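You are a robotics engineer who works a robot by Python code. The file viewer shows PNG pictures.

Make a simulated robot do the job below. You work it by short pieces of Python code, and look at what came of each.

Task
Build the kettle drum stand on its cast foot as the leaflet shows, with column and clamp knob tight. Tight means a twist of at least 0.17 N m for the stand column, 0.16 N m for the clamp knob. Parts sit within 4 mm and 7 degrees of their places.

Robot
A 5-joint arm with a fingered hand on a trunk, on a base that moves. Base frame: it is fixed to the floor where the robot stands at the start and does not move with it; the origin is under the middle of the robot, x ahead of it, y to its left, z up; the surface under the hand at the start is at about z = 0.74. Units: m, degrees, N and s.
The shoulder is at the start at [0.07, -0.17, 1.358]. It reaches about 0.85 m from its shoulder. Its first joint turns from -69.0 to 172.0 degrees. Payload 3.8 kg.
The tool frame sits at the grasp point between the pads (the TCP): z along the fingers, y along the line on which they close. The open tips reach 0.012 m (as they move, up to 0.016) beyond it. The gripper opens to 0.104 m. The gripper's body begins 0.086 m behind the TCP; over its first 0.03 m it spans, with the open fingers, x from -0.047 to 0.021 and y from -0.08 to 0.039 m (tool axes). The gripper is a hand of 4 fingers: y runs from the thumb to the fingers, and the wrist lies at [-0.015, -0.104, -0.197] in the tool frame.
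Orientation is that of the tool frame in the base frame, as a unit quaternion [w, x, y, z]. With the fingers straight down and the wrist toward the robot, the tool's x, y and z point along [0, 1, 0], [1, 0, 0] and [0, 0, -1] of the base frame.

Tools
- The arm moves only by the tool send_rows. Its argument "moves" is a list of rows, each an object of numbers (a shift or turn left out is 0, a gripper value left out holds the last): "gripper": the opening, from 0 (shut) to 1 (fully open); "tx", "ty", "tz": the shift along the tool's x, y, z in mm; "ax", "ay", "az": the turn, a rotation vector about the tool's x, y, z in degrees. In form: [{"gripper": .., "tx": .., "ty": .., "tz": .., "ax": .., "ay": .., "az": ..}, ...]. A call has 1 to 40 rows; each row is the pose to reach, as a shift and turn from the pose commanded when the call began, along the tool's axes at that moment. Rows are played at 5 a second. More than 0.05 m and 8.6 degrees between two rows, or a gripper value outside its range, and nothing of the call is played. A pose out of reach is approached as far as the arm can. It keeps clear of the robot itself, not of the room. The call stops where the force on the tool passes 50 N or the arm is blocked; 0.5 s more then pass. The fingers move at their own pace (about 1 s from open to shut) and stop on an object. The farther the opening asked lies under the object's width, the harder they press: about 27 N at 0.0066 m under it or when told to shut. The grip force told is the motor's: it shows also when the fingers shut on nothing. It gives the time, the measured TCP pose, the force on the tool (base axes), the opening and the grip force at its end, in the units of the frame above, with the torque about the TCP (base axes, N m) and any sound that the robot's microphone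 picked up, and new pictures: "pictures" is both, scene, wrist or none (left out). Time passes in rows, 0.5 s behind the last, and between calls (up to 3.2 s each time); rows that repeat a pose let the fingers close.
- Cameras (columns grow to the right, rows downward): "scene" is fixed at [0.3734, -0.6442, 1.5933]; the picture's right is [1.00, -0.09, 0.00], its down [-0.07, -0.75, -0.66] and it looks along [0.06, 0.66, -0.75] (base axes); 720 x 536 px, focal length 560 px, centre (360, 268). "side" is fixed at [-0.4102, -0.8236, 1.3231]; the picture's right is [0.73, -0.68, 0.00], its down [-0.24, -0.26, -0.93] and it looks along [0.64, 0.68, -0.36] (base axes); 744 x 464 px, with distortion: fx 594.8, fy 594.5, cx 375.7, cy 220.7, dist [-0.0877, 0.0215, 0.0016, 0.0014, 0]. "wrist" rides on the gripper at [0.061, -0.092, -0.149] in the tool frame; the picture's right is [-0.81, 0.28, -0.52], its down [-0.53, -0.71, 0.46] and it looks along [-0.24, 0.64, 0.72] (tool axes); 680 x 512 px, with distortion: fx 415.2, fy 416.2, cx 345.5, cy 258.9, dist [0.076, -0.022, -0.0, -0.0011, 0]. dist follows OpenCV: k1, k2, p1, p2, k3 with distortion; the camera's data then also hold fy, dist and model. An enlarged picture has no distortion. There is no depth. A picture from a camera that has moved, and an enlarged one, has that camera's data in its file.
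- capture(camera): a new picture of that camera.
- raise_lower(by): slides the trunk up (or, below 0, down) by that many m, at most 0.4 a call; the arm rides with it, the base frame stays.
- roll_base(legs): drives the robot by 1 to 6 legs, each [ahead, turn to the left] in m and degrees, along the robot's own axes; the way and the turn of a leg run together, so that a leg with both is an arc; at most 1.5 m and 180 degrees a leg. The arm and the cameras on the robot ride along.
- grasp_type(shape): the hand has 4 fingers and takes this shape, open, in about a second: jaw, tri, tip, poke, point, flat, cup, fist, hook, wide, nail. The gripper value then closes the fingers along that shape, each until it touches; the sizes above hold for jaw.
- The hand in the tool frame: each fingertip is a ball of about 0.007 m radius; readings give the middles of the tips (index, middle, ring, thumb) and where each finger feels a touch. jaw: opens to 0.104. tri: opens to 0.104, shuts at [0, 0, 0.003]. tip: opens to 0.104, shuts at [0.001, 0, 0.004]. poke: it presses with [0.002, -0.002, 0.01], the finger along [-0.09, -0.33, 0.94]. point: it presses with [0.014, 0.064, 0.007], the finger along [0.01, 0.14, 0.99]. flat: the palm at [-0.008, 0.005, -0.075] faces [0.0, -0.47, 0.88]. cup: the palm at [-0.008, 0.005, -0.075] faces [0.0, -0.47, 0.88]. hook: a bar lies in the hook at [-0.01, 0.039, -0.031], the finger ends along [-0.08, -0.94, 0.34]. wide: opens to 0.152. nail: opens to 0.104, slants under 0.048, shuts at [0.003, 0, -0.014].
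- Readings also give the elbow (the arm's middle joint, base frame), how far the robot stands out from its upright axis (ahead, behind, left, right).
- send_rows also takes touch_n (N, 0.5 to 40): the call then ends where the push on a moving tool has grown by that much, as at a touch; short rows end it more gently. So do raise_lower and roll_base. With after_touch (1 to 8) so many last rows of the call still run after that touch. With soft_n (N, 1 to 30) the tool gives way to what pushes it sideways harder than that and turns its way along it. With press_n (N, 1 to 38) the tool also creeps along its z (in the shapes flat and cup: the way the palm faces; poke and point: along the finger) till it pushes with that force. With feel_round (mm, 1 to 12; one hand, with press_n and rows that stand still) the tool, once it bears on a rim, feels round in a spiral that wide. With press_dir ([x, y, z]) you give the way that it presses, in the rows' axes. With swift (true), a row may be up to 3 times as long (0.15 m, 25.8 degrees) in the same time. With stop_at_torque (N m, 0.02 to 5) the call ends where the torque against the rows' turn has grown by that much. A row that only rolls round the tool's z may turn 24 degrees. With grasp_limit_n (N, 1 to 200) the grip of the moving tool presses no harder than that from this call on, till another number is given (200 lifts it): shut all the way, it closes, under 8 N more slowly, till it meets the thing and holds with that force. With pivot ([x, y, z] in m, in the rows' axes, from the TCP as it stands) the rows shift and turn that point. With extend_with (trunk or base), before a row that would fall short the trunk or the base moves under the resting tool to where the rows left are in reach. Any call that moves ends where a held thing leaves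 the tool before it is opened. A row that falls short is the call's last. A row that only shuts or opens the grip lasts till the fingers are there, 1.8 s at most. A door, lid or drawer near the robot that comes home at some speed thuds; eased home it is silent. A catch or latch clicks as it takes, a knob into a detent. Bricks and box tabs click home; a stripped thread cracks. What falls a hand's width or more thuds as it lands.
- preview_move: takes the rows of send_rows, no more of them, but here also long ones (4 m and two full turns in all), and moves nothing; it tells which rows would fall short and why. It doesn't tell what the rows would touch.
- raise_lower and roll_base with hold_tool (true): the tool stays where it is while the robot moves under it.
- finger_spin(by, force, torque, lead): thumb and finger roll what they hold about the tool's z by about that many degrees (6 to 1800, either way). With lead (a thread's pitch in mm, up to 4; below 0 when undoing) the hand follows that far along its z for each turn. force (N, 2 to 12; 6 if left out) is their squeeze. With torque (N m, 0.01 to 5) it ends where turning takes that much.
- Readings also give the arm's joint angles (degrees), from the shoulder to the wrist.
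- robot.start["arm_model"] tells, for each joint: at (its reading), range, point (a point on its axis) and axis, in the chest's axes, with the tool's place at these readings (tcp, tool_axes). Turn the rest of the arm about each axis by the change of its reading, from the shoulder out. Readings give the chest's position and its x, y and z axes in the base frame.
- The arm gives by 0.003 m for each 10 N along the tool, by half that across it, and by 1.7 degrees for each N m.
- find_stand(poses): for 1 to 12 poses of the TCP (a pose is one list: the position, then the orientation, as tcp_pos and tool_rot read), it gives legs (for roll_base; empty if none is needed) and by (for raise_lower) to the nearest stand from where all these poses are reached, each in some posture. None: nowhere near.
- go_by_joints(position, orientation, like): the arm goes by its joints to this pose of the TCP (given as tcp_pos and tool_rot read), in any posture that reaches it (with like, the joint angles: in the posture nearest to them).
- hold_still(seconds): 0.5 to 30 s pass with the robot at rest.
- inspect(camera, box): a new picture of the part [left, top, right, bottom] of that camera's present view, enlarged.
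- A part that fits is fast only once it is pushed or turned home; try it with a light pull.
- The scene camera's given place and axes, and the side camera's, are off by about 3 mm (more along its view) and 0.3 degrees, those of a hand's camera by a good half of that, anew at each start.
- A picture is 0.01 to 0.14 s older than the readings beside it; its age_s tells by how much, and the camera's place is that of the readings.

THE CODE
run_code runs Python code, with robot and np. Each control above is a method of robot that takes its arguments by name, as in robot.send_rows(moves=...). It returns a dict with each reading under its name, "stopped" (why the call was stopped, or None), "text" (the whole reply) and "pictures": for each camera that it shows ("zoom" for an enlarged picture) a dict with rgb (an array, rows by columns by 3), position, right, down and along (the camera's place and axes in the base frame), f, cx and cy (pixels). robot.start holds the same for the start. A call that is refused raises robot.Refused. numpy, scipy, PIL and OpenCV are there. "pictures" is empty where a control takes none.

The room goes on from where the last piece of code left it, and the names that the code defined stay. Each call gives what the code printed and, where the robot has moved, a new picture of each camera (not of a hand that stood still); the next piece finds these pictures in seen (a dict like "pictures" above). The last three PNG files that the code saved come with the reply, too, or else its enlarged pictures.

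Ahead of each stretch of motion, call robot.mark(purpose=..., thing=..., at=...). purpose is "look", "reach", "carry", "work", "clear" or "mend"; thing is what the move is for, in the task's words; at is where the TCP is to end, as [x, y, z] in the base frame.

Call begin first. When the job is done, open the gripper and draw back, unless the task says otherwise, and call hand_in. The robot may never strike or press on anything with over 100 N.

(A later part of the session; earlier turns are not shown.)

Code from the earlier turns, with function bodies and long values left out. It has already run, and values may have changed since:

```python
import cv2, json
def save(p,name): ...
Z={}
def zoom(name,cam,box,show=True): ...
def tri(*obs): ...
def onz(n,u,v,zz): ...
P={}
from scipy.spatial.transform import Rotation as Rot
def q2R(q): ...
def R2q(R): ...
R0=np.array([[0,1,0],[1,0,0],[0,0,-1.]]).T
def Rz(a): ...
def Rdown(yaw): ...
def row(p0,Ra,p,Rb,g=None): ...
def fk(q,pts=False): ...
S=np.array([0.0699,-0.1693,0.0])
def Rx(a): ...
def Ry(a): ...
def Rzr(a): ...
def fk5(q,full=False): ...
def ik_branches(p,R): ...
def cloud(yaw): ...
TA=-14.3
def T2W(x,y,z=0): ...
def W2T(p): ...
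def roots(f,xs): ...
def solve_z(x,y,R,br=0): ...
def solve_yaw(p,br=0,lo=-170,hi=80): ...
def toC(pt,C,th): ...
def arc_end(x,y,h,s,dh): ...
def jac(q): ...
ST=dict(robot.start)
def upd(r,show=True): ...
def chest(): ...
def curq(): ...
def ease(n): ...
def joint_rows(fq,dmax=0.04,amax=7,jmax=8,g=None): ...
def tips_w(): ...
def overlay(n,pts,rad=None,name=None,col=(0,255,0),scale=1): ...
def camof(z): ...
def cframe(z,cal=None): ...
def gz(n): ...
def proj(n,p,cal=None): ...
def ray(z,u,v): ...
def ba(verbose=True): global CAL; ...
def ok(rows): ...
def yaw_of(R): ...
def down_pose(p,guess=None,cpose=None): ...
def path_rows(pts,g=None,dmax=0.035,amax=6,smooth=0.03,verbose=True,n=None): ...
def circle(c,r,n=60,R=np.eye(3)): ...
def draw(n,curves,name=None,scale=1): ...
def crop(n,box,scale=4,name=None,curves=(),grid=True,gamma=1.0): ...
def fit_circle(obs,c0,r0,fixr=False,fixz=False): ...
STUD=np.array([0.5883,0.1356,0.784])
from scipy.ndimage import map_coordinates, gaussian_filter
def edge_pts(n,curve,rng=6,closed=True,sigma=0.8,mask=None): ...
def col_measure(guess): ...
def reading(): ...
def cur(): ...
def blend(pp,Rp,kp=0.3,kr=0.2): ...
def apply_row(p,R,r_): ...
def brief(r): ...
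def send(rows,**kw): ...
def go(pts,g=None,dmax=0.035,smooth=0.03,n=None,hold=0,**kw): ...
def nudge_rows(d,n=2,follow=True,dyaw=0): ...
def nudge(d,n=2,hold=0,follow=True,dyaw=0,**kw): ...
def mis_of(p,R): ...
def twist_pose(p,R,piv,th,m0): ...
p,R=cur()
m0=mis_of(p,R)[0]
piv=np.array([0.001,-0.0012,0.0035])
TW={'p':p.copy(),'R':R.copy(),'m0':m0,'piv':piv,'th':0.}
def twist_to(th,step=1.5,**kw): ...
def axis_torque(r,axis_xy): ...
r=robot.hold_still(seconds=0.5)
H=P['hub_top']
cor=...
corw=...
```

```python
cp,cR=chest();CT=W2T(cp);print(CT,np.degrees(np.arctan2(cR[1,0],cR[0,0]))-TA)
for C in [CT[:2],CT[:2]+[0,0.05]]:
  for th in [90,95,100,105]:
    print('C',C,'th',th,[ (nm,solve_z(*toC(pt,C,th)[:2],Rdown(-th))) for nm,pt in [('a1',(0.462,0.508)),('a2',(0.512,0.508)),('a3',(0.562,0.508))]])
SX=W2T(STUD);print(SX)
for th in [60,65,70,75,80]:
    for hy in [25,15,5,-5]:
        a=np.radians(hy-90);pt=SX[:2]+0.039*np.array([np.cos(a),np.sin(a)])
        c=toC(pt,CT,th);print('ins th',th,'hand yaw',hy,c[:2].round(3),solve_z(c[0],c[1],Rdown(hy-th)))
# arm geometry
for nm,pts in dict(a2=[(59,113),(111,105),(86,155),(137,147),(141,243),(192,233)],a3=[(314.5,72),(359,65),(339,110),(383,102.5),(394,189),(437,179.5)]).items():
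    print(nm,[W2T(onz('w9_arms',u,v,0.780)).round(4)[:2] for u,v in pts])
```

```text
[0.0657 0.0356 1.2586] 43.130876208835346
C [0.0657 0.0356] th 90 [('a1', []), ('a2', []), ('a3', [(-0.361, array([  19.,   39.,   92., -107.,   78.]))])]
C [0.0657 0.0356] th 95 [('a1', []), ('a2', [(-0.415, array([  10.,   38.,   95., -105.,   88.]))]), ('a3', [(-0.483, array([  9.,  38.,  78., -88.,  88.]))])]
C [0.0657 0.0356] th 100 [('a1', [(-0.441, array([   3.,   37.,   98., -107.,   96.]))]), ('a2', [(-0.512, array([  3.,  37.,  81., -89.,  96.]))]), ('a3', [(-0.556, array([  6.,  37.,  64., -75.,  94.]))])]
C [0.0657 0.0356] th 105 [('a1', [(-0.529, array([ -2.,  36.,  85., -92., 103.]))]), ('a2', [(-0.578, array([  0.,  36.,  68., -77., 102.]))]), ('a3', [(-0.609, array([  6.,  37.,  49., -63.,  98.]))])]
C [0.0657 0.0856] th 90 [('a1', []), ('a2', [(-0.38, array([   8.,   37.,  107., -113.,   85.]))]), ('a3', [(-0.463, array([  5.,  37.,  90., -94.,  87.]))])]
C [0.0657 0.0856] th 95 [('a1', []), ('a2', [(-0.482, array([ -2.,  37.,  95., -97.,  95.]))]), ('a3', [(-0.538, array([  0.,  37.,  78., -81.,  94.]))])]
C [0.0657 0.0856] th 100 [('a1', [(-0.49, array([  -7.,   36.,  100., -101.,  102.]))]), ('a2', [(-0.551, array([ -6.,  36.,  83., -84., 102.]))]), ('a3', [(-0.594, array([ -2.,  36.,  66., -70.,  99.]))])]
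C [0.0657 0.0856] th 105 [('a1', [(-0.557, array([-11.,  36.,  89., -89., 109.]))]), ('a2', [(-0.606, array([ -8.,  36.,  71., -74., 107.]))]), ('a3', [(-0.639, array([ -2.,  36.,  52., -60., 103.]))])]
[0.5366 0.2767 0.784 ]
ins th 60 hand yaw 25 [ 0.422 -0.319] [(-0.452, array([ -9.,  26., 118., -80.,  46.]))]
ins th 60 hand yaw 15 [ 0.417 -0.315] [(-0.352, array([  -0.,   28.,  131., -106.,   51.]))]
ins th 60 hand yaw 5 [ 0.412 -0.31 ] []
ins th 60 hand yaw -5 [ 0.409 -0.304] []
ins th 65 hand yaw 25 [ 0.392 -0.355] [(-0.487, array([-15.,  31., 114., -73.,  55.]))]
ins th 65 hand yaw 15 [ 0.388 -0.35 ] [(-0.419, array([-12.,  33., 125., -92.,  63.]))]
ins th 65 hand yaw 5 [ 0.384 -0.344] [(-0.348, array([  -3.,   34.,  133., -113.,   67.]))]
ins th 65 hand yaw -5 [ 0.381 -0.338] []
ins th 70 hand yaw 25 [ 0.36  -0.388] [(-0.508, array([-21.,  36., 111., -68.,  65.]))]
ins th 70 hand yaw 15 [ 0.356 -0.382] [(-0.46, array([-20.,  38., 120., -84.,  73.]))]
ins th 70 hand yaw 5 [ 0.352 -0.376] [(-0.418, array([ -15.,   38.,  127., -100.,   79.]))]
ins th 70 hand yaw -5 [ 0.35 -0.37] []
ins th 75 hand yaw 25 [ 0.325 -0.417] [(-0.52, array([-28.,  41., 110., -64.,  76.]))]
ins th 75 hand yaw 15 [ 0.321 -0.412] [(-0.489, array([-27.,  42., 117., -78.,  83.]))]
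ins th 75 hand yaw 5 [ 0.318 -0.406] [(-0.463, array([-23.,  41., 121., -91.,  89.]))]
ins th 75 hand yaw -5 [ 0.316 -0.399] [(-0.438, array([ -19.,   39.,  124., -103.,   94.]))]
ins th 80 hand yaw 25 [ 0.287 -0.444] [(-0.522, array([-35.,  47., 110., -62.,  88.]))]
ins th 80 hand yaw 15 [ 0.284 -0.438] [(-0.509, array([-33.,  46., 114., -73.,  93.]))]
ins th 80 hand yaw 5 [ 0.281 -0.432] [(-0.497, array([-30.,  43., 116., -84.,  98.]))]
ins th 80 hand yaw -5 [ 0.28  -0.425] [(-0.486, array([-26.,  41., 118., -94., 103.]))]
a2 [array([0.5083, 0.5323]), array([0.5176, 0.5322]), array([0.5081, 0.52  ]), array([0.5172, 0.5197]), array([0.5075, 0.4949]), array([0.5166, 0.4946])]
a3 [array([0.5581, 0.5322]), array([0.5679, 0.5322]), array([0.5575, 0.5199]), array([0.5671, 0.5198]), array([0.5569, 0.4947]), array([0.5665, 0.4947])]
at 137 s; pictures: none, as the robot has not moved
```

```python
from scipy.spatial.transform import Slerp
def solve_pose(p,Rt,guess):
    cp,cR=chest(); c=cR.T@(np.array(p)-cp)
    def f(a):
        b=ik_branches(c,cR.T@Rz(a)@Rt); return b[0][1] if b else None
    for w,st in ((6,2.),(40,4.),(130,4.)):
        rs=roots(f,np.arange(guess-w,guess+w+.1,st))
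        if rs: break
    a=min(rs,key=lambda v:abs(v-guess))
    q,m,good=ik_branches(c,cR.T@Rz(a)@Rt)[0]
    return a,q,good
def path_rows(pts,g=None,dmax=0.035,amax=6,smooth=0.03,verbose=True,n=None,untilt=(0,1)):
    p0,Ra=cur(); W=np.array([p0]+[np.array(p,float) for p in pts])
    L=np.r_[0,np.cumsum(np.linalg.norm(np.diff(W,axis=0),axis=1))]
    dense=[W[0]]
    for i in range(1,len(W)-1):
        d=min(smooth,(L[i]-L[i-1])/2,(L[i+1]-L[i])/2)
        a=W[i]+(W[i-1]-W[i])/(L[i]-L[i-1])*d; b=W[i]+(W[i+1]-W[i])/(L[i+1]-L[i])*d
        dense+= [(1-t)**2*a+2*t*(1-t)*W[i]+t*t*b for t in np.linspace(0,1,7)]
    dense.append(W[-1]); D=np.array(dense); LD=np.r_[0,np.cumsum(np.linalg.norm(np.diff(D,axis=0),axis=1))]
    at=lambda s:np.array([np.interp(s,LD,D[:,k]) for k in range(3)])
    y0=yaw_of(Ra); sl=Slerp([0,1],Rot.from_matrix([Rz(-y0)@Ra,R0]))
    Rt=lambda s:sl(np.clip((s/LD[-1]-untilt[0])/(untilt[1]-untilt[0]),0,1)).as_matrix()
    ss=np.linspace(0,LD[-1],40);ya=y0;ys=[];qs=[]
    for s in ss:
        ya,q,good=solve_pose(at(s),Rt(s),ya);ys.append(ya);qs.append(q)
        if not good: print('joint limit',at(s),q)
    cost=np.r_[0,np.cumsum(np.maximum(np.maximum(np.diff(ss)/dmax,np.abs(np.diff(ys))/amax),np.abs(np.diff(qs,axis=0)).max(1)/9))]
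    n=n or max(1,int(np.ceil(cost[-1]*1.26))); sv=np.interp(ease(n)*cost[-1],cost,ss)
    rows=[]
    for i,s in enumerate(sv):
        ya,q,good=solve_pose(at(s),Rt(s),np.interp(s,ss,ys))
        r_=row(p0,Ra,at(s),Rz(ya)@Rt(s))
        if g is not None:
            r_['gripper']=float(g if np.isscalar(g) else g[0]+(g[1]-g[0])*min(1,(i+1)/n/(g[2] if len(g)>2 else 1)))
        rows.append(r_)
    if verbose: print(n,'rows; end yaw',round(ya,1),'q',q.round(0))
    return rows
HUB=np.array([0.7670,0.1528,0.7752])
p,R=cur()
robot.mark(purpose='clear',thing='stand column',at=(p-0.05*R[:,0]*[1,1,0]+[0,0,0.02]).tolist())
r=brief(robot.send_rows(moves=[{'gripper':0.5}]))
side=-R[:,0]*[1,1,0];side/=np.linalg.norm(side)
robot.mark(purpose='reach',thing='hub',at=[0.767,0.153,0.769])
rows=path_rows([p+side*0.06+[0,0,0.025],np.r_[HUB[:2]-[0.04,0.03],0.91],np.r_[HUB[:2]-[0.008,0.003],0.885]],dmax=0.03,untilt=(0.2,0.7))
r=send(rows)
if r and not r['stopped']: r=brief(robot.grasp_type(shape='tri'))
```

```text
t 139.0 stopped: None | tcp [0.5889 0.1298 0.8822] yaw 15.7 z-axis [-0.045  0.149 -0.988] F [-0.7, -0.1, -0.6] T [0.02, -0.01, 0.02] w 0.052 gf 0.1
    mean force: [0.19, -0.1, -0.03]
    fingertips: [[0.0, 0.0326, 0.0041], [-0.0094, -0.0037, -0.0477], [-0.0256, -0.0061, -0.0549], [-0.0004, -0.0338, 0.003]]
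    joint angles: [8.6, 0.9, 0.0, 118.4, 0.0, -89.2, 16.2]
10 rows; end yaw 19.0 q [ 35.   6.  78. -76.   8.]
t 141.6 stopped: None | tcp [0.7597 0.1478 0.8845] yaw 18.7 z-axis [-0.001 -0.002 -1.   ] F [0.6, -0.2, 0.0] T [0.03, 0.0, -0.01] w 0.0521 gf 0.1
    fingertips: [[0.0, 0.0326, 0.0041], [-0.0094, -0.0037, -0.0477], [-0.0256, -0.0072, -0.0553], [-0.0004, -0.0338, 0.003]]
    joint angles: [34.8, 5.9, 0.0, 78.3, 0.0, -76.7, 8.2]
t 142.5 stopped: None | tcp [0.7597 0.1476 0.8843] yaw 18.7 z-axis [-0.001 -0.002 -1.   ] F [-0.8, 0.6, -0.3] T [0.02, 0.0, -0.03] w 0.0926 gf 0.1
    fingertips: [[0.0082, 0.0581, 0.0033], [-0.0093, 0.0538, 0.0042], [-0.0256, -0.0072, -0.0553], [-0.0001, -0.0584, 0.0007]]
    joint angles: [34.8, 6.0, 0.0, 78.4, 0.0, -76.7, 8.3]
at 143 s; pictures: scene, wrist, side
```

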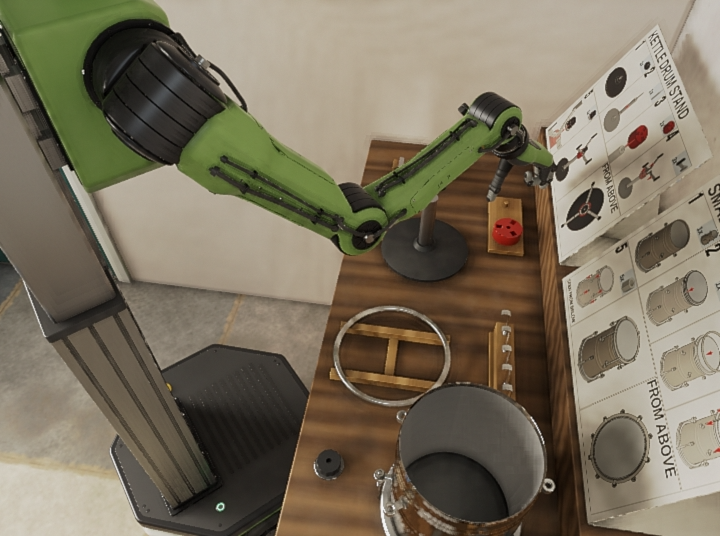

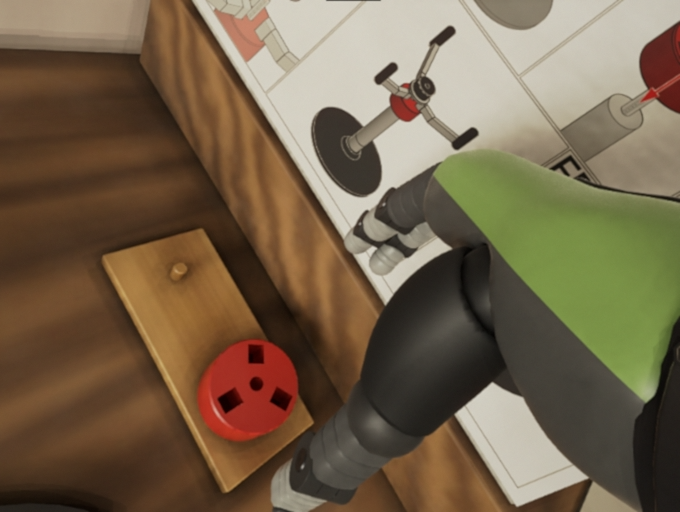

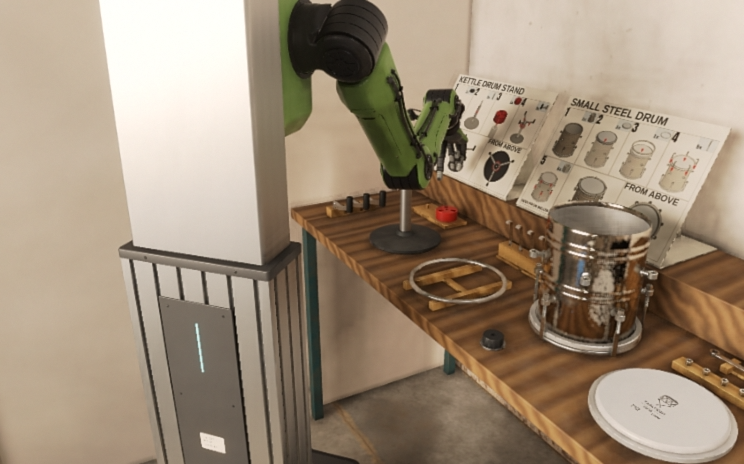

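```python
def segdist(p,a,b):
    t=np.clip((p-a)@(b-a)/((b-a)@(b-a)),0,1);return np.linalg.norm(p-a-t*(b-a))
def links(p,R,cpose=None):
    cp,cR=cpose or chest();q=ik_branches(cR.T@(p-cp),cR.T@R)[0][0];_,_,E,W=fk5(q,True)
    return cp+cR@S,cp+cR@E,cp+cR@W,p+R@np.array([0.061,-0.092,-0.149])
ROD=np.r_[STUD[:2],0.942]
for z in (0.81,0.77):
    g=np.r_[HUB[:2],z];Rg=Rdown(down_pose(g)[0]);s_,e_,w_,c_=links(g,Rg)
    print(z,e_,w_,'forearm',segdist(ROD,e_,w_),'cam',segdist(c_,STUD,ROD),'bracket',segdist(ROD,w_,c_))
zoom('w10','wrist',[170,320,330,440]);print(onz('w10',*( (np.array([256.3,383.5])-[170,320])*680/160),HUB[2]))
r=go([np.r_[HUB[:2],0.845],np.r_[HUB[:2],0.80]],g=(1,0.75,0.6),dmax=0.02,touch_n=5)
zoom('w11','wrist',[200,230,440,411]);zoom('f12_sc','scene',[400,130,580,264]);zoom('f12_sd','side',[355,130,523,235])
```

```text
0.81 [ 0.4178 -0.0214  0.9949] [0.6738 0.1033 1.0072] forearm 0.09116507334944281 cam 0.08539505670188553 bracket 0.083835037583964
0.77 [ 0.4182 -0.0194  0.9958] [0.6742 0.1026 0.9672] forearm 0.07374257685903882 cam 0.08308379830307425 bracket 0.07820506738723747
[0.7686 0.1529 0.7752]
6 rows; end yaw 19.9 q [ 34.   5.  62. -60.   7.]
t 149.0 stopped: None | tcp [0.7678 0.1507 0.8   ] yaw 19.8 z-axis [-0.002  0.004 -1.   ] F [1.4, 0.0, 0.5] T [0.01, -0.04, 0.02] w 0.0764 gf 0.0
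    fingertips: [[0.0077, 0.0459, 0.0032], [-0.0086, 0.046, 0.0041], [-0.0254, -0.0066, -0.0558], [-0.0002, -0.0479, 0.0025]]
    joint angles: [33.6, 5.5, 0.0, 63.0, 0.0, -60.0, 7.7]
at 149 s; pictures: scene, wrist, side, w11.png, f12_sc.png, f12_sd.png
```

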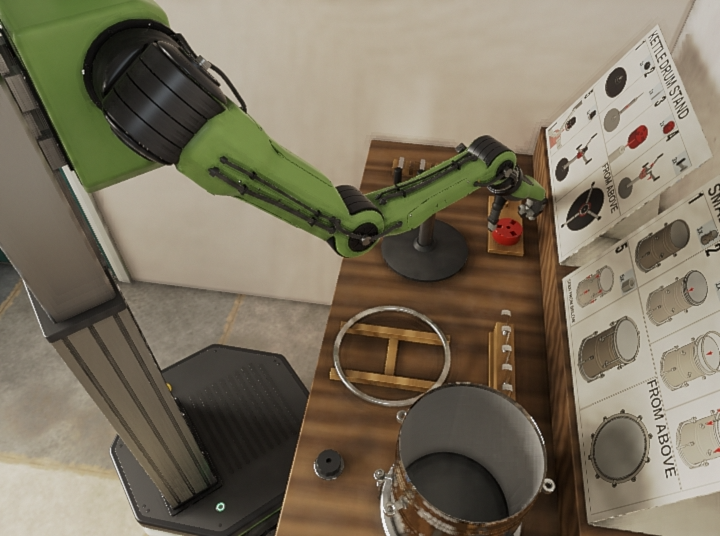

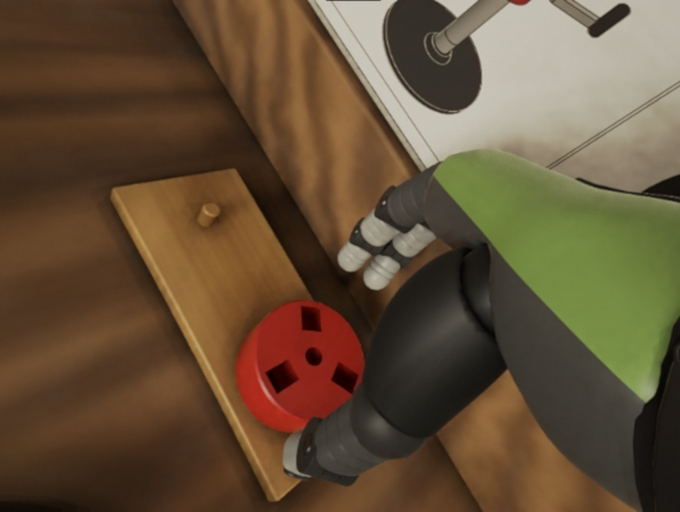

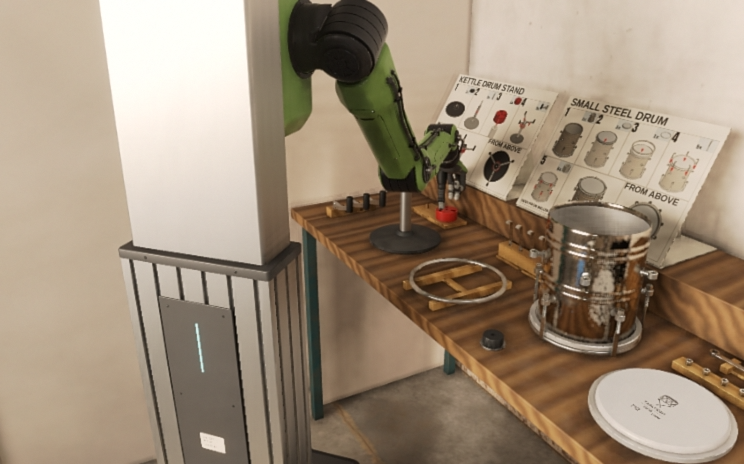

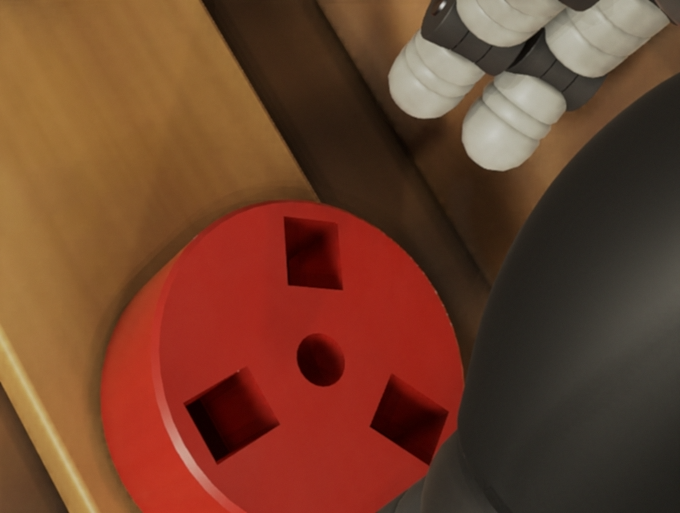

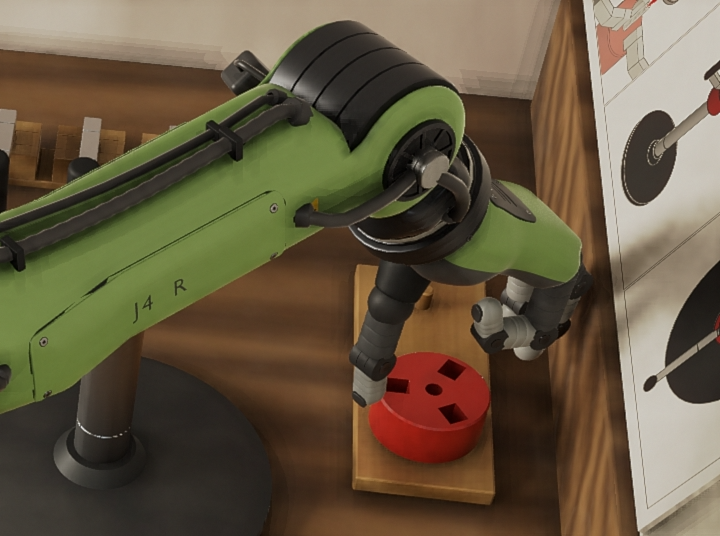

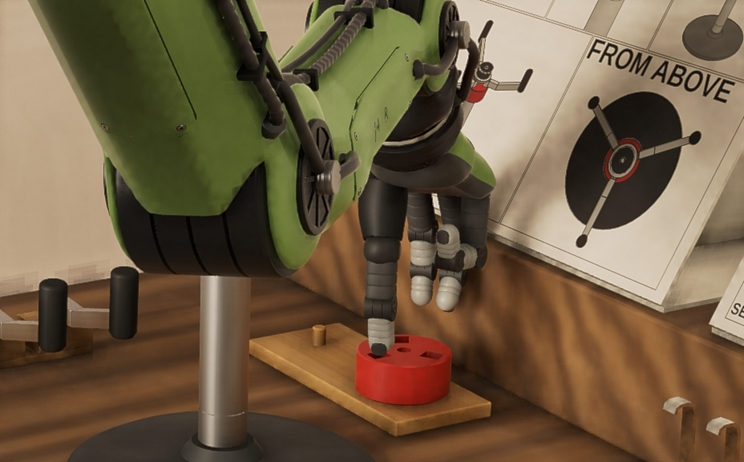

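```python
CAM_T=np.array([0.0610,-0.0920,-0.1495])
def wrist_tool(z):
    """tool pose that goes with a wrist picture (same reading)"""
    M=np.array([z['right'],z['down'],z['along']],float).T
    Rt=M@WCAM.T; return np.array(z['position'])-Rt@CAM_T,Rt
z=robot.start['pictures']['wrist'];WCAM=q2R(robot.start['tool_rot']).T@np.array([z['right'],z['down'],z['along']]).T
U,_,Vt=np.linalg.svd(WCAM);WCAM=U@Vt
CAM_T=q2R(robot.start['tool_rot']).T@(z['position']-np.array(robot.start['tcp_pos']));print(CAM_T,WCAM)
pw,Rw=wrist_tool(Z['w11']);h=onz('w11',320.5,360,HUB[2]);d=Rw.T@(h-pw);print(pw,h,'hub in tool',d,cur()[0])
p,R=cur()
tgt=p+R@np.array([d[0]+0.0003,d[1]+0.0005,0]);tgt[2]=0.7685;print(tgt)
r=go([np.r_[tgt[:2],0.788],tgt],dmax=0.01,touch_n=5)
if r and not r['stopped']:
    r=brief(robot.send_rows(moves=[{'gripper':0.0}],grasp_limit_n=20))
zoom('w12','wrist',[200,230,440,411]);zoom('f13_sc','scene',[448,175,568,264]);zoom('f13_sd','side',[385,165,509,242])
```

```text
[ 0.0596 -0.0908 -0.1506] [[-0.8107 -0.533  -0.2422]
 [ 0.2758 -0.7126  0.6451]
 [-0.5164  0.4562  0.7247]]
[0.7669 0.1515 0.7997] [0.7675 0.1518 0.7752] hub in tool [0.0001 0.0006 0.0245] [0.7672 0.1522 0.8   ]
[0.7682 0.1529 0.7685]
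4 rows; end yaw 20.2 q [ 35.   5.  55. -53.   7.]
t 150.8 stopped: None | tcp [0.7673 0.1519 0.767 ] yaw 20.0 z-axis [ 0.003  0.    -1.   ] F [0.5, -0.1, 0.7] T [-0.01, 0.0, 0.0] w 0.0764 gf 0.1
    fingertips: [[0.0077, 0.0459, 0.0032], [-0.0086, 0.046, 0.0041], [-0.0254, -0.0066, -0.0558], [-0.0002, -0.0479, 0.0025]]
    joint angles: [34.2, 5.3, 0.0, 55.7, 0.0, -53.1, 7.2]
t 152.2 stopped: None | tcp [0.7687 0.15   0.7674] yaw 20.0 z-axis [ 0.002 -0.001 -1.   ] F [-0.1, -0.7, -0.6] T [0.01, 0.01, 0.04] w 0.0531 gf 19.9
    mean force: [-0.18, -0.02, -0.04]
    fingertips: [[0.0089, 0.0335, 0.0039], [-0.0089, 0.0314, 0.0044], [-0.0254, -0.0066, -0.0558], [0.0, -0.0375, 0.0032]]
    touch: [[0.0066, 0.0278, 0.0043], [-0.007, 0.026, 0.0035], -, [0.0004, -0.0306, 0.0028]]
    joint angles: [34.2, 5.3, 0.0, 55.7, 0.0, -53.1, 7.2]
at 152 s; pictures: scene, wrist, side, w12.png, f13_sc.png, f13_sd.png
```

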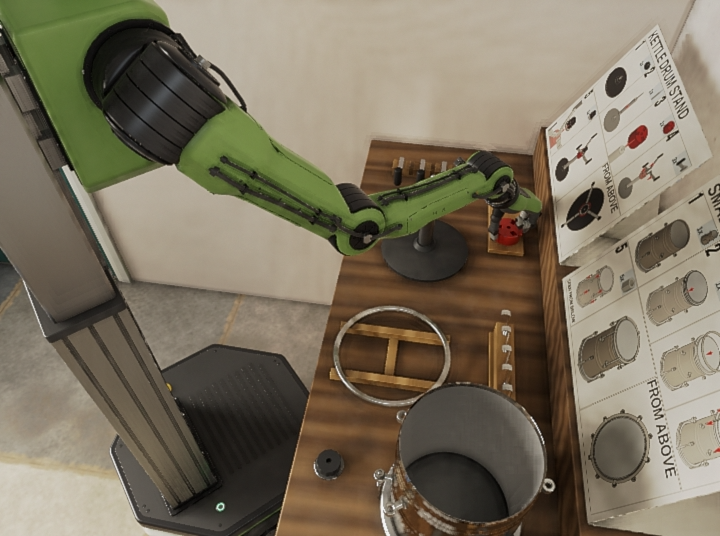

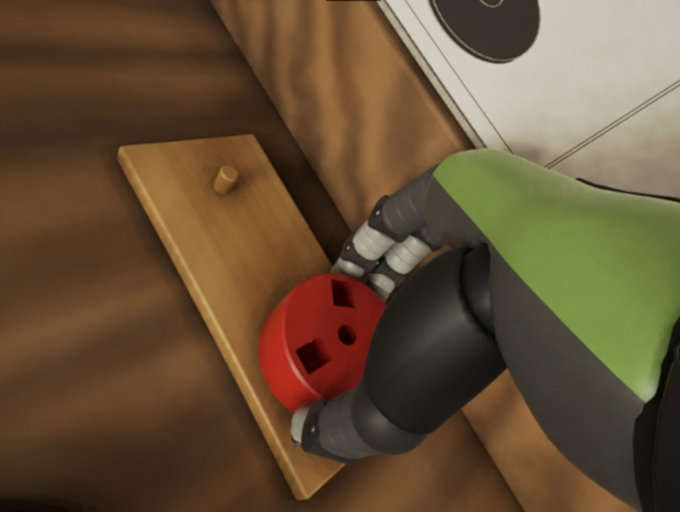

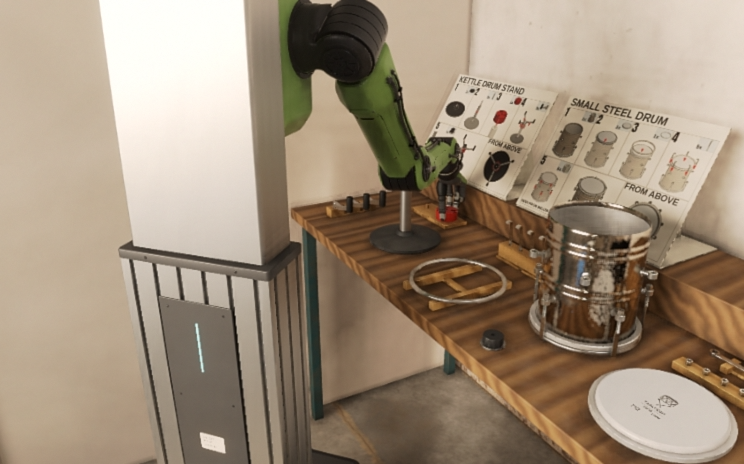

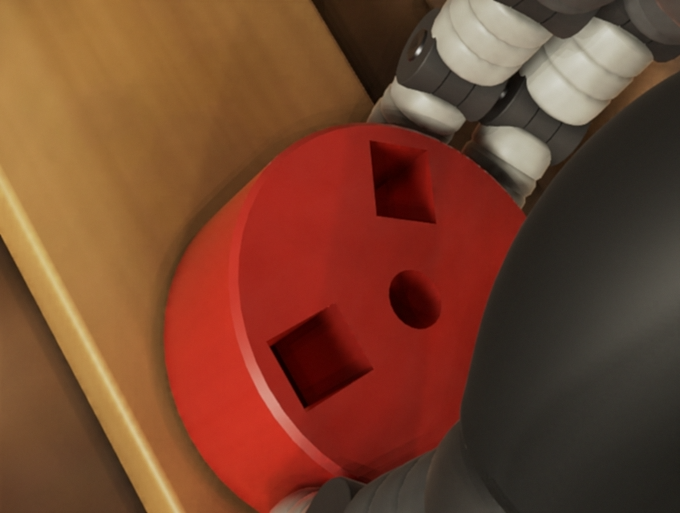

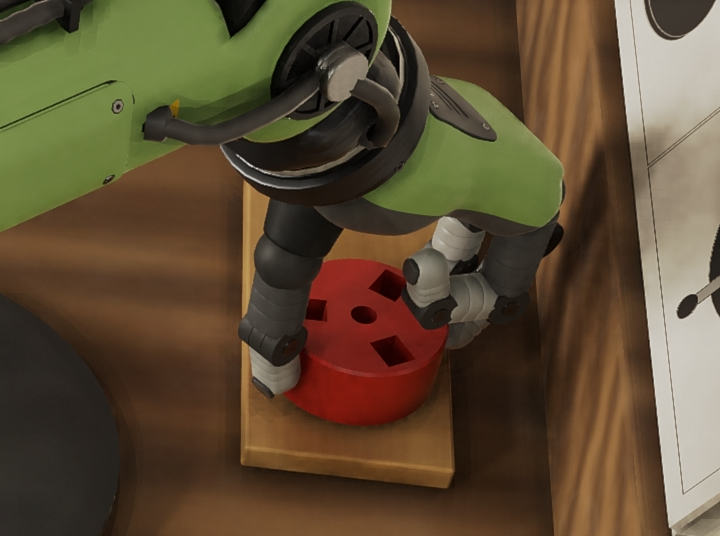

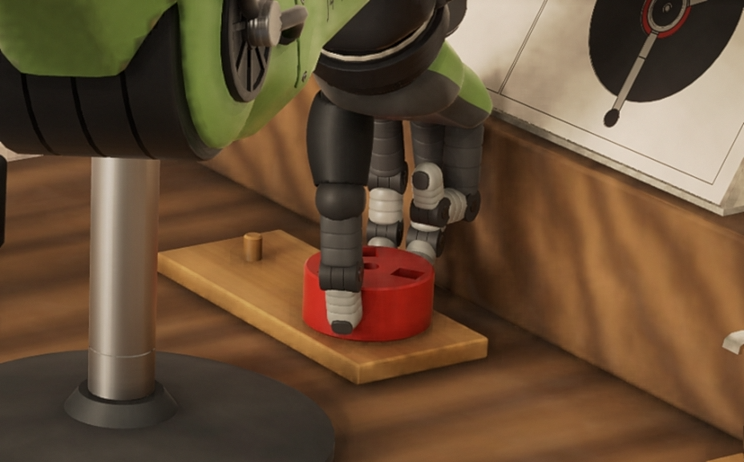

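```python
def trunk(by,**kw):
    c0=ST['chest position'][2]
    r=brief(robot.raise_lower(by=float(by),**kw))
    p,R=cur();dz=by if not r['stopped'] else ST['chest position'][2]-c0
    blend(p+[0,0,dz],R);return r
def base(legs,**kw):
    c0,R0_=chest();p,R=cur()
    r=brief(robot.roll_base(legs=legs,**kw))
    c1,R1_=chest();dh=np.degrees(np.arctan2(R1_[1,0],R1_[0,0])-np.arctan2(R0_[1,0],R0_[0,0]))
    blend(np.r_[(c1+Rz(dh)@(p-c0))[:2],p[2]],Rz(dh)@R,kp=0.5,kr=0.3);print('chest',c1,'heading(table)',heading()-TA)
    return r
def heading(): cR=chest()[1];return np.degrees(np.arctan2(cR[1,0],cR[0,0]))
c=toC(SX,CT,65);sz=solve_z(c[0],c[1],Rdown(20-65));print(c,sz)
relz=sz[0][0]
robot.mark(purpose='carry',thing='hub',at=[0.589,0.136,0.909])
by=0.98-relz-ST['chest position'][2];print(by)
r=trunk(by)
cp,cR=chest()
tgt=cp+cR@np.array([c[0],c[1],relz]);print(tgt,W2T(tgt))
p,R=cur()
if r['grip_width']>0.045:
    r=go([p+[-0.02,-0.02,0.06],tgt],dmax=0.035,smooth=0.06)
    if r and not r['stopped']: r=base([[0,65+TA-heading()]])
zoom('w13','wrist',[200,250,440,431]);zoom('f14_sc','scene',[375,120,495,209]);zoom('f14_sd','side',[345,110,469,187])
```

```text
[ 0.4175 -0.3249  0.    ] [(-0.38, array([ -3.,  29., 127., -99.,  53.]))]
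0.10139999999999993
t 154.0 stopped: None | tcp [0.7679 0.1506 0.8689] yaw 20.0 z-axis [ 0.001  0.002 -1.   ] F [0.0, -0.4, -1.0] T [0.0, -0.05, 0.01] w 0.0491 gf 20.2
    fingertips: [[0.009, 0.0321, 0.0043], [-0.0089, 0.0314, 0.0044], [-0.026, -0.0054, -0.065], [0.0, -0.0347, 0.0028]]
    touch: [[0.0071, 0.0279, 0.0043], [-0.0072, 0.0271, 0.0035], -, [0.0006, -0.0307, 0.003]]
    joint angles: [34.1, 5.3, 0.0, 55.6, 0.0, -52.9, 7.2]
[ 0.5966 -0.0659  0.979 ] [0.5944 0.0835 0.979 ]
13 rows; end yaw -16.2 q [ -3.  29. 127. -99.  53.]
t 157.1 stopped: None | tcp [ 0.5962 -0.0675  0.9778] yaw -16.1 z-axis [ 0.006  0.002 -1.   ] F [0.1, -0.3, -1.5] T [0.0, 0.02, 0.04] w 0.0487 gf 19.8
    fingertips: [[0.009, 0.0321, 0.0043], [-0.0091, 0.03, 0.0037], [-0.026, -0.0054, -0.065], [0.0, -0.0347, 0.0028]]
    touch: [[0.0064, 0.0285, 0.004], [-0.007, 0.0265, 0.0038], -, [0.0009, -0.0312, 0.003]]
    joint angles: [-3.8, 29.2, 0.0, 127.4, 0.0, -98.7, 53.6]
t 158.8 stopped: None | tcp [0.5896 0.1341 0.9769] yaw 5.9 z-axis [ 0.007 -0.001 -1.   ] F [-0.6, -0.1, -1.3] T [-0.02, 0.02, -0.01] w 0.0486 gf 19.7
    fingertips: [[0.009, 0.0321, 0.0043], [-0.0091, 0.03, 0.0037], [-0.026, -0.0054, -0.065], [0.0, -0.0347, 0.0028]]
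    touch: [[0.0067, 0.0279, 0.0038], [-0.0067, 0.027, 0.0042], -, [0.0003, -0.03, 0.0032]]
    joint angles: [-3.8, 29.2, 0.0, 127.3, 0.0, -98.6, 53.5]
chest [0.0734 0.0167 1.36  ] heading(table) 65.25811220322318
at 159 s; pictures: scene, wrist, side, w13.png, f14_sc.png, f14_sd.png
```

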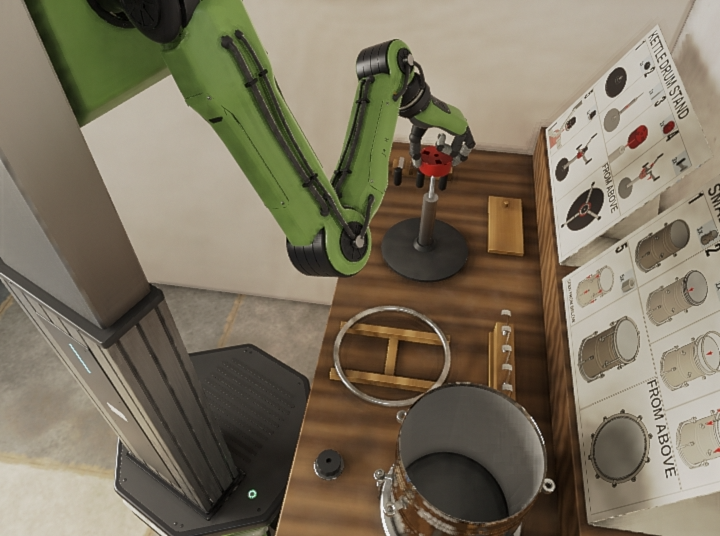

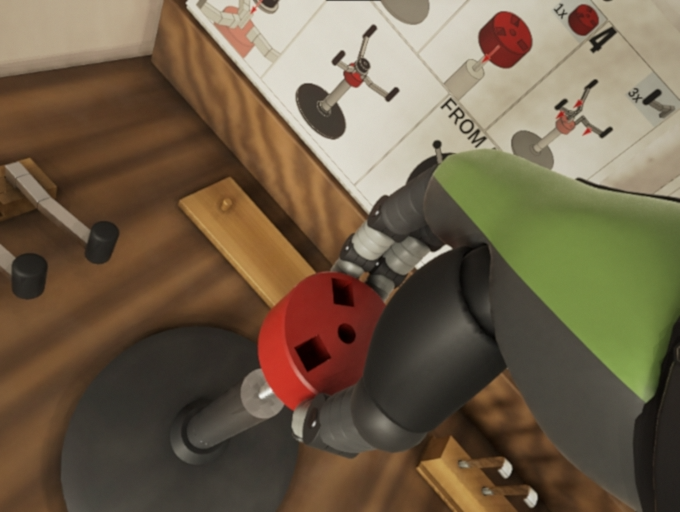

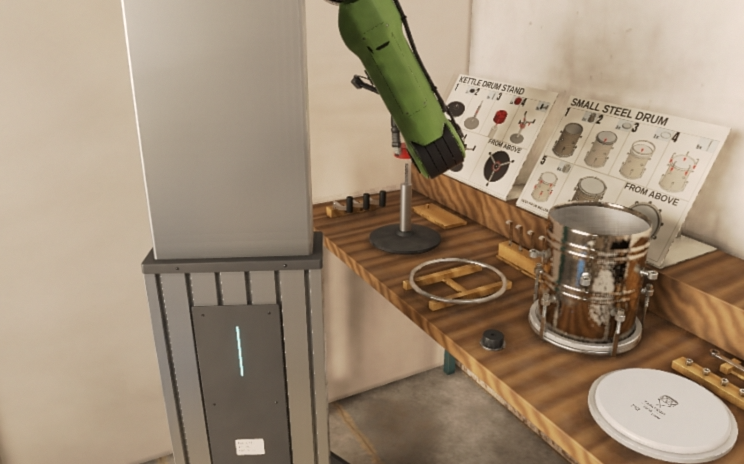

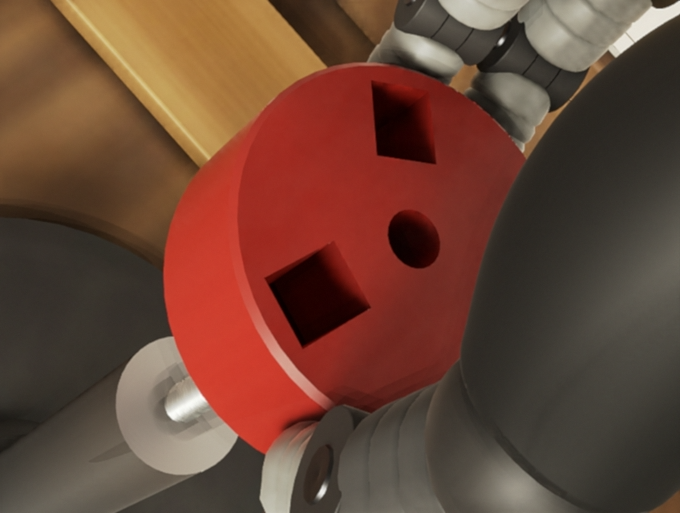

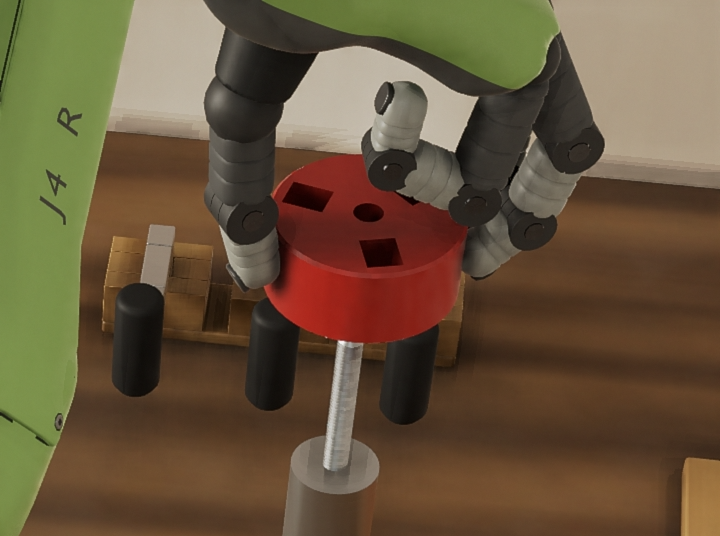

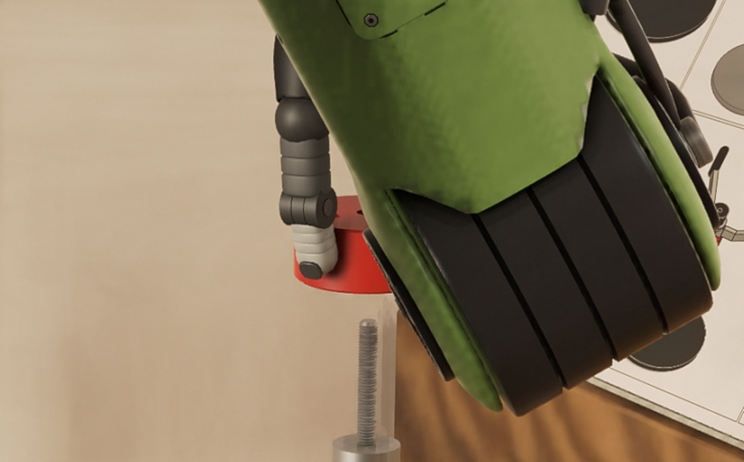

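```python
ct=fit_circle({'f14_sc':[(291.5,463),(379.5,467),(335,493),(305,485),(365,487),(310,441)],'f14_sd':[(332,443),(400.5,445),(366,452)]},np.r_[STUD[:2],0.891],0.014,fixr=True)
print('col top',ct, 'rod top from side',[ (proj('f14_sd',np.r_[ct[:2],z])).round(1) for z in (0.941,0.942)])
ht,e=tri(('f14_sc',368.5,212.5),('w13',414,239));print('hub top sc+w',ht,e)
print('col top by wrist',onz('w13',178,405,ct[2]), fit_circle({'w13':[(116.5,398),(185,474.5),(135,455),(140,347),(225,459)]},ct[:3],0.014,fixr=True,fixz=True))
hb=fit_circle({'f14_sc':[(262.5,280),(361,342),(300,322),(420,332),(455,302)],'f14_sd':[(294,270),(310,285),(340,292),(375,294.5)]},np.r_[STUD[:2],0.959],0.03,fixr=True)
print('hub bottom',hb)
curv=[circle(hb[:3],0.03,60),circle(hb[:3]+[0,0,0.0255],0.0045,16),circle(np.r_[ct[:2],0.9415],0.003,12),circle(ct[:3],0.014,30)]
crop('f14_sc',[240,140,490,520],2,curves=curv,gamma=0.8);crop('f14_sd',[270,180,430,462],3,curves=curv,gamma=0.8);crop('w13',[80,40,540,512],2,curves=curv,gamma=0.8)
```

```text
fit [0.5882 0.1349 0.8906 0.014 ] rms mm 0.27
col top [0.5882 0.1349 0.8906 0.014 ] rod top from side [array([369.1, 322.7]), array([369.2, 320.3])]
hub top sc+w [0.5895 0.1382 0.9859] [0.1, 0.1]
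fit [0.5888 0.1355 0.8906 0.014 ] rms mm 0.21
col top by wrist [0.5881 0.1361 0.8906] [0.5888 0.1355 0.8906 0.014 ]
fit [0.5906 0.1406 0.9597 0.03  ] rms mm 0.47
hub bottom [0.5906 0.1406 0.9597 0.03  ]
at 159 s; pictures: f14_sc_c.png, f14_sd_c.png, w13_c.png
```

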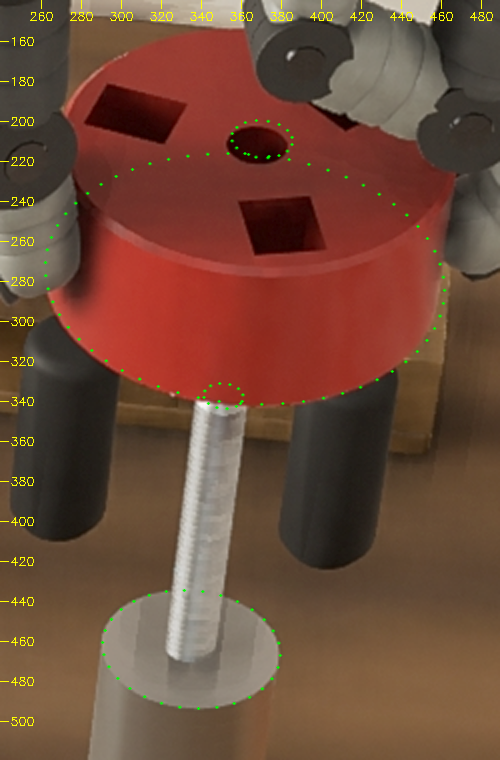

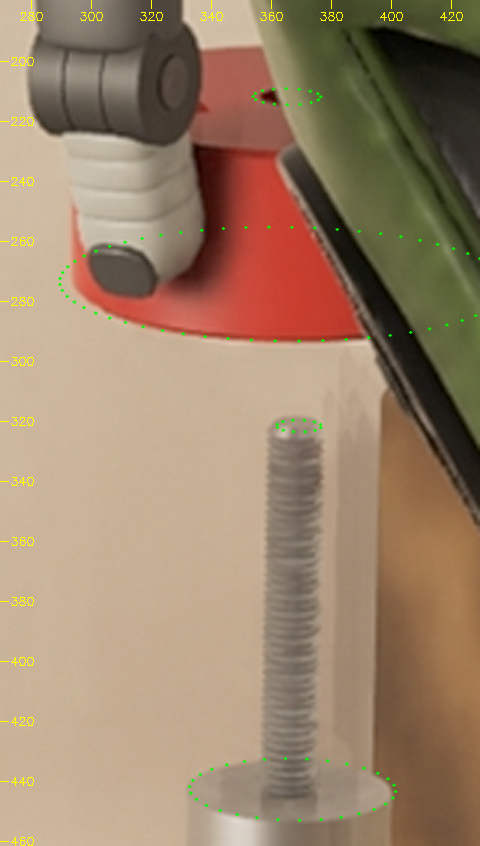

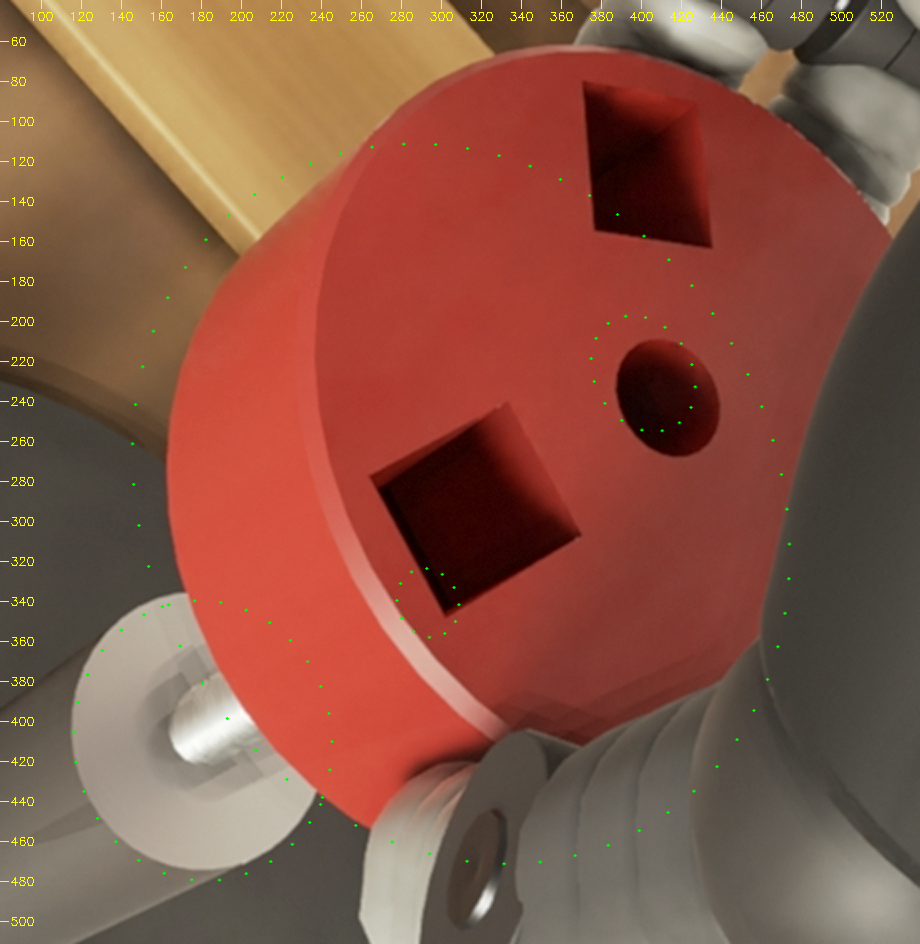

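```python
print(tri(('f14_sc',368.5,212.5),('f14_sd',366.7,212)),tri(('f14_sc',368.5,212.5),('f14_sd',366.7,212),('w13',414,239)))
hb=fit_circle({'f14_sc':[(361,342),(300,323),(420,332),(452,305)],'f14_sd':[(294,272),(310,285),(340,292),(375,293.5)],'w13':[(163,275),(180,365),(225,425),(175,215)]},np.r_[STUD[:2],0.959],0.03)
hb=fit_circle({'f14_sc':[(361,342),(300,323),(420,332),(452,305)],'f14_sd':[(294,272),(310,285),(340,292),(375,293.5)]},np.r_[STUD[:2],0.959],0.0292,fixr=True)
print(tri(('f14_sc',351,338),('f14_sd',368,322)))
```

```text
(array([0.5896, 0.1386, 0.9856]), [0.1, 0.1]) (array([0.5895, 0.1383, 0.9858]), [0.0, 0.2, 0.2])
fit [0.5897 0.1387 0.96   0.0287] rms mm 0.24
fit [0.5903 0.1395 0.9599 0.0292] rms mm 0.26
(array([0.5882, 0.1354, 0.9411]), [0.1, 0.1])
at 159 s; pictures: none, as the robot has not moved
```

```python
RODT=np.array([0.5881,0.1354,0.9412])
def dark_blob(n,p,rad,thr=None):
    """centroid of the dark hole near the projection of p"""
    z=gz(n);u=proj(z,p);w=np.linalg.norm(p-z['position']);R_=int(rad*z['f']/w)
    l,t=int(u[0])-R_,int(u[1])-R_;im=z['rgb'][t:t+2*R_+1,l:l+2*R_+1,0].astype(float);im=gaussian_filter(im,0.7)
    bg=np.median(np.r_[im[0],im[-1],im[:,0],im[:,-1]]);m=(im<(thr or 0.78)*bg).astype(np.uint8)
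    k,lab,st,ce=cv2.connectedComponentsWithStats(m)
    i=1+np.argmin([np.linalg.norm(ce[j]-R_)+ (100 if st[j,4]<20 else 0) for j in range(1,k)])
    cnt=max(cv2.findContours((lab==i).astype(np.uint8),cv2.RETR_EXTERNAL,cv2.CHAIN_APPROX_NONE)[0],key=len)
    (ex,ey),ax_,_=cv2.fitEllipse(cv2.convexHull(cnt) if len(cv2.convexHull(cnt))>=5 else cnt)
    return l+ex,t+ey
r=nudge([-0.0015,-0.0032,-0.0135],n=3)
zoom('w14','wrist',[200,250,440,431],False);zoom('f15_sc','scene',[375,120,495,209],False);zoom('f15_sd','side',[345,110,469,187],False)
g=np.r_[RODT[:2],0.9722]
u1=dark_blob('f15_sc',g,0.009);u2=dark_blob('w14',g,0.009);print(u1,u2)
h,e=tri(('f15_sc',*u1),('w14',*u2));print(h,e,h-RODT)
curv=[circle(np.r_[RODT[:2],h[2]-0.0257],0.0289,60),circle(np.r_[RODT[:2],h[2]],0.0045,16),circle(RODT,0.003,12),circle(np.r_[RODT[:2],0.8906],0.014,30)]
crop('f15_sc',[240,160,490,520],2,curves=curv,gamma=0.8);crop('f15_sd',[270,200,450,462],3,curves=curv,gamma=0.8);crop('w14',[80,40,540,512],2,curves=curv,gamma=0.8)
```

```text
t 160.2 stopped: None | tcp [0.5873 0.1328 0.9651] yaw 7.1 z-axis [ 0.004 -0.001 -1.   ] F [0.2, 0.4, -0.4] T [0.02, 0.0, -0.04] w 0.0486 gf 19.9
    fingertips: [[0.009, 0.0321, 0.0043], [-0.0091, 0.03, 0.0037], [-0.026, -0.0054, -0.065], [0.0, -0.0347, 0.0028]]
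    touch: [[0.0074, 0.028, 0.0041], [-0.0069, 0.0273, 0.0042], -, [0.001, -0.0296, 0.003]]
    joint angles: [-5.8, 29.2, 0.0, 126.4, 0.0, -95.5, 53.4]
(356.56457710266113, 253.0846176147461) (413.1502380371094, 240.33462524414062)
[0.5867 0.1359 0.9729] [0.1, 0.1] [-0.0014  0.0005  0.0317]
at 160 s; pictures: scene, wrist, side, f15_sc_c.png, f15_sd_c.png, w14_c.png
```

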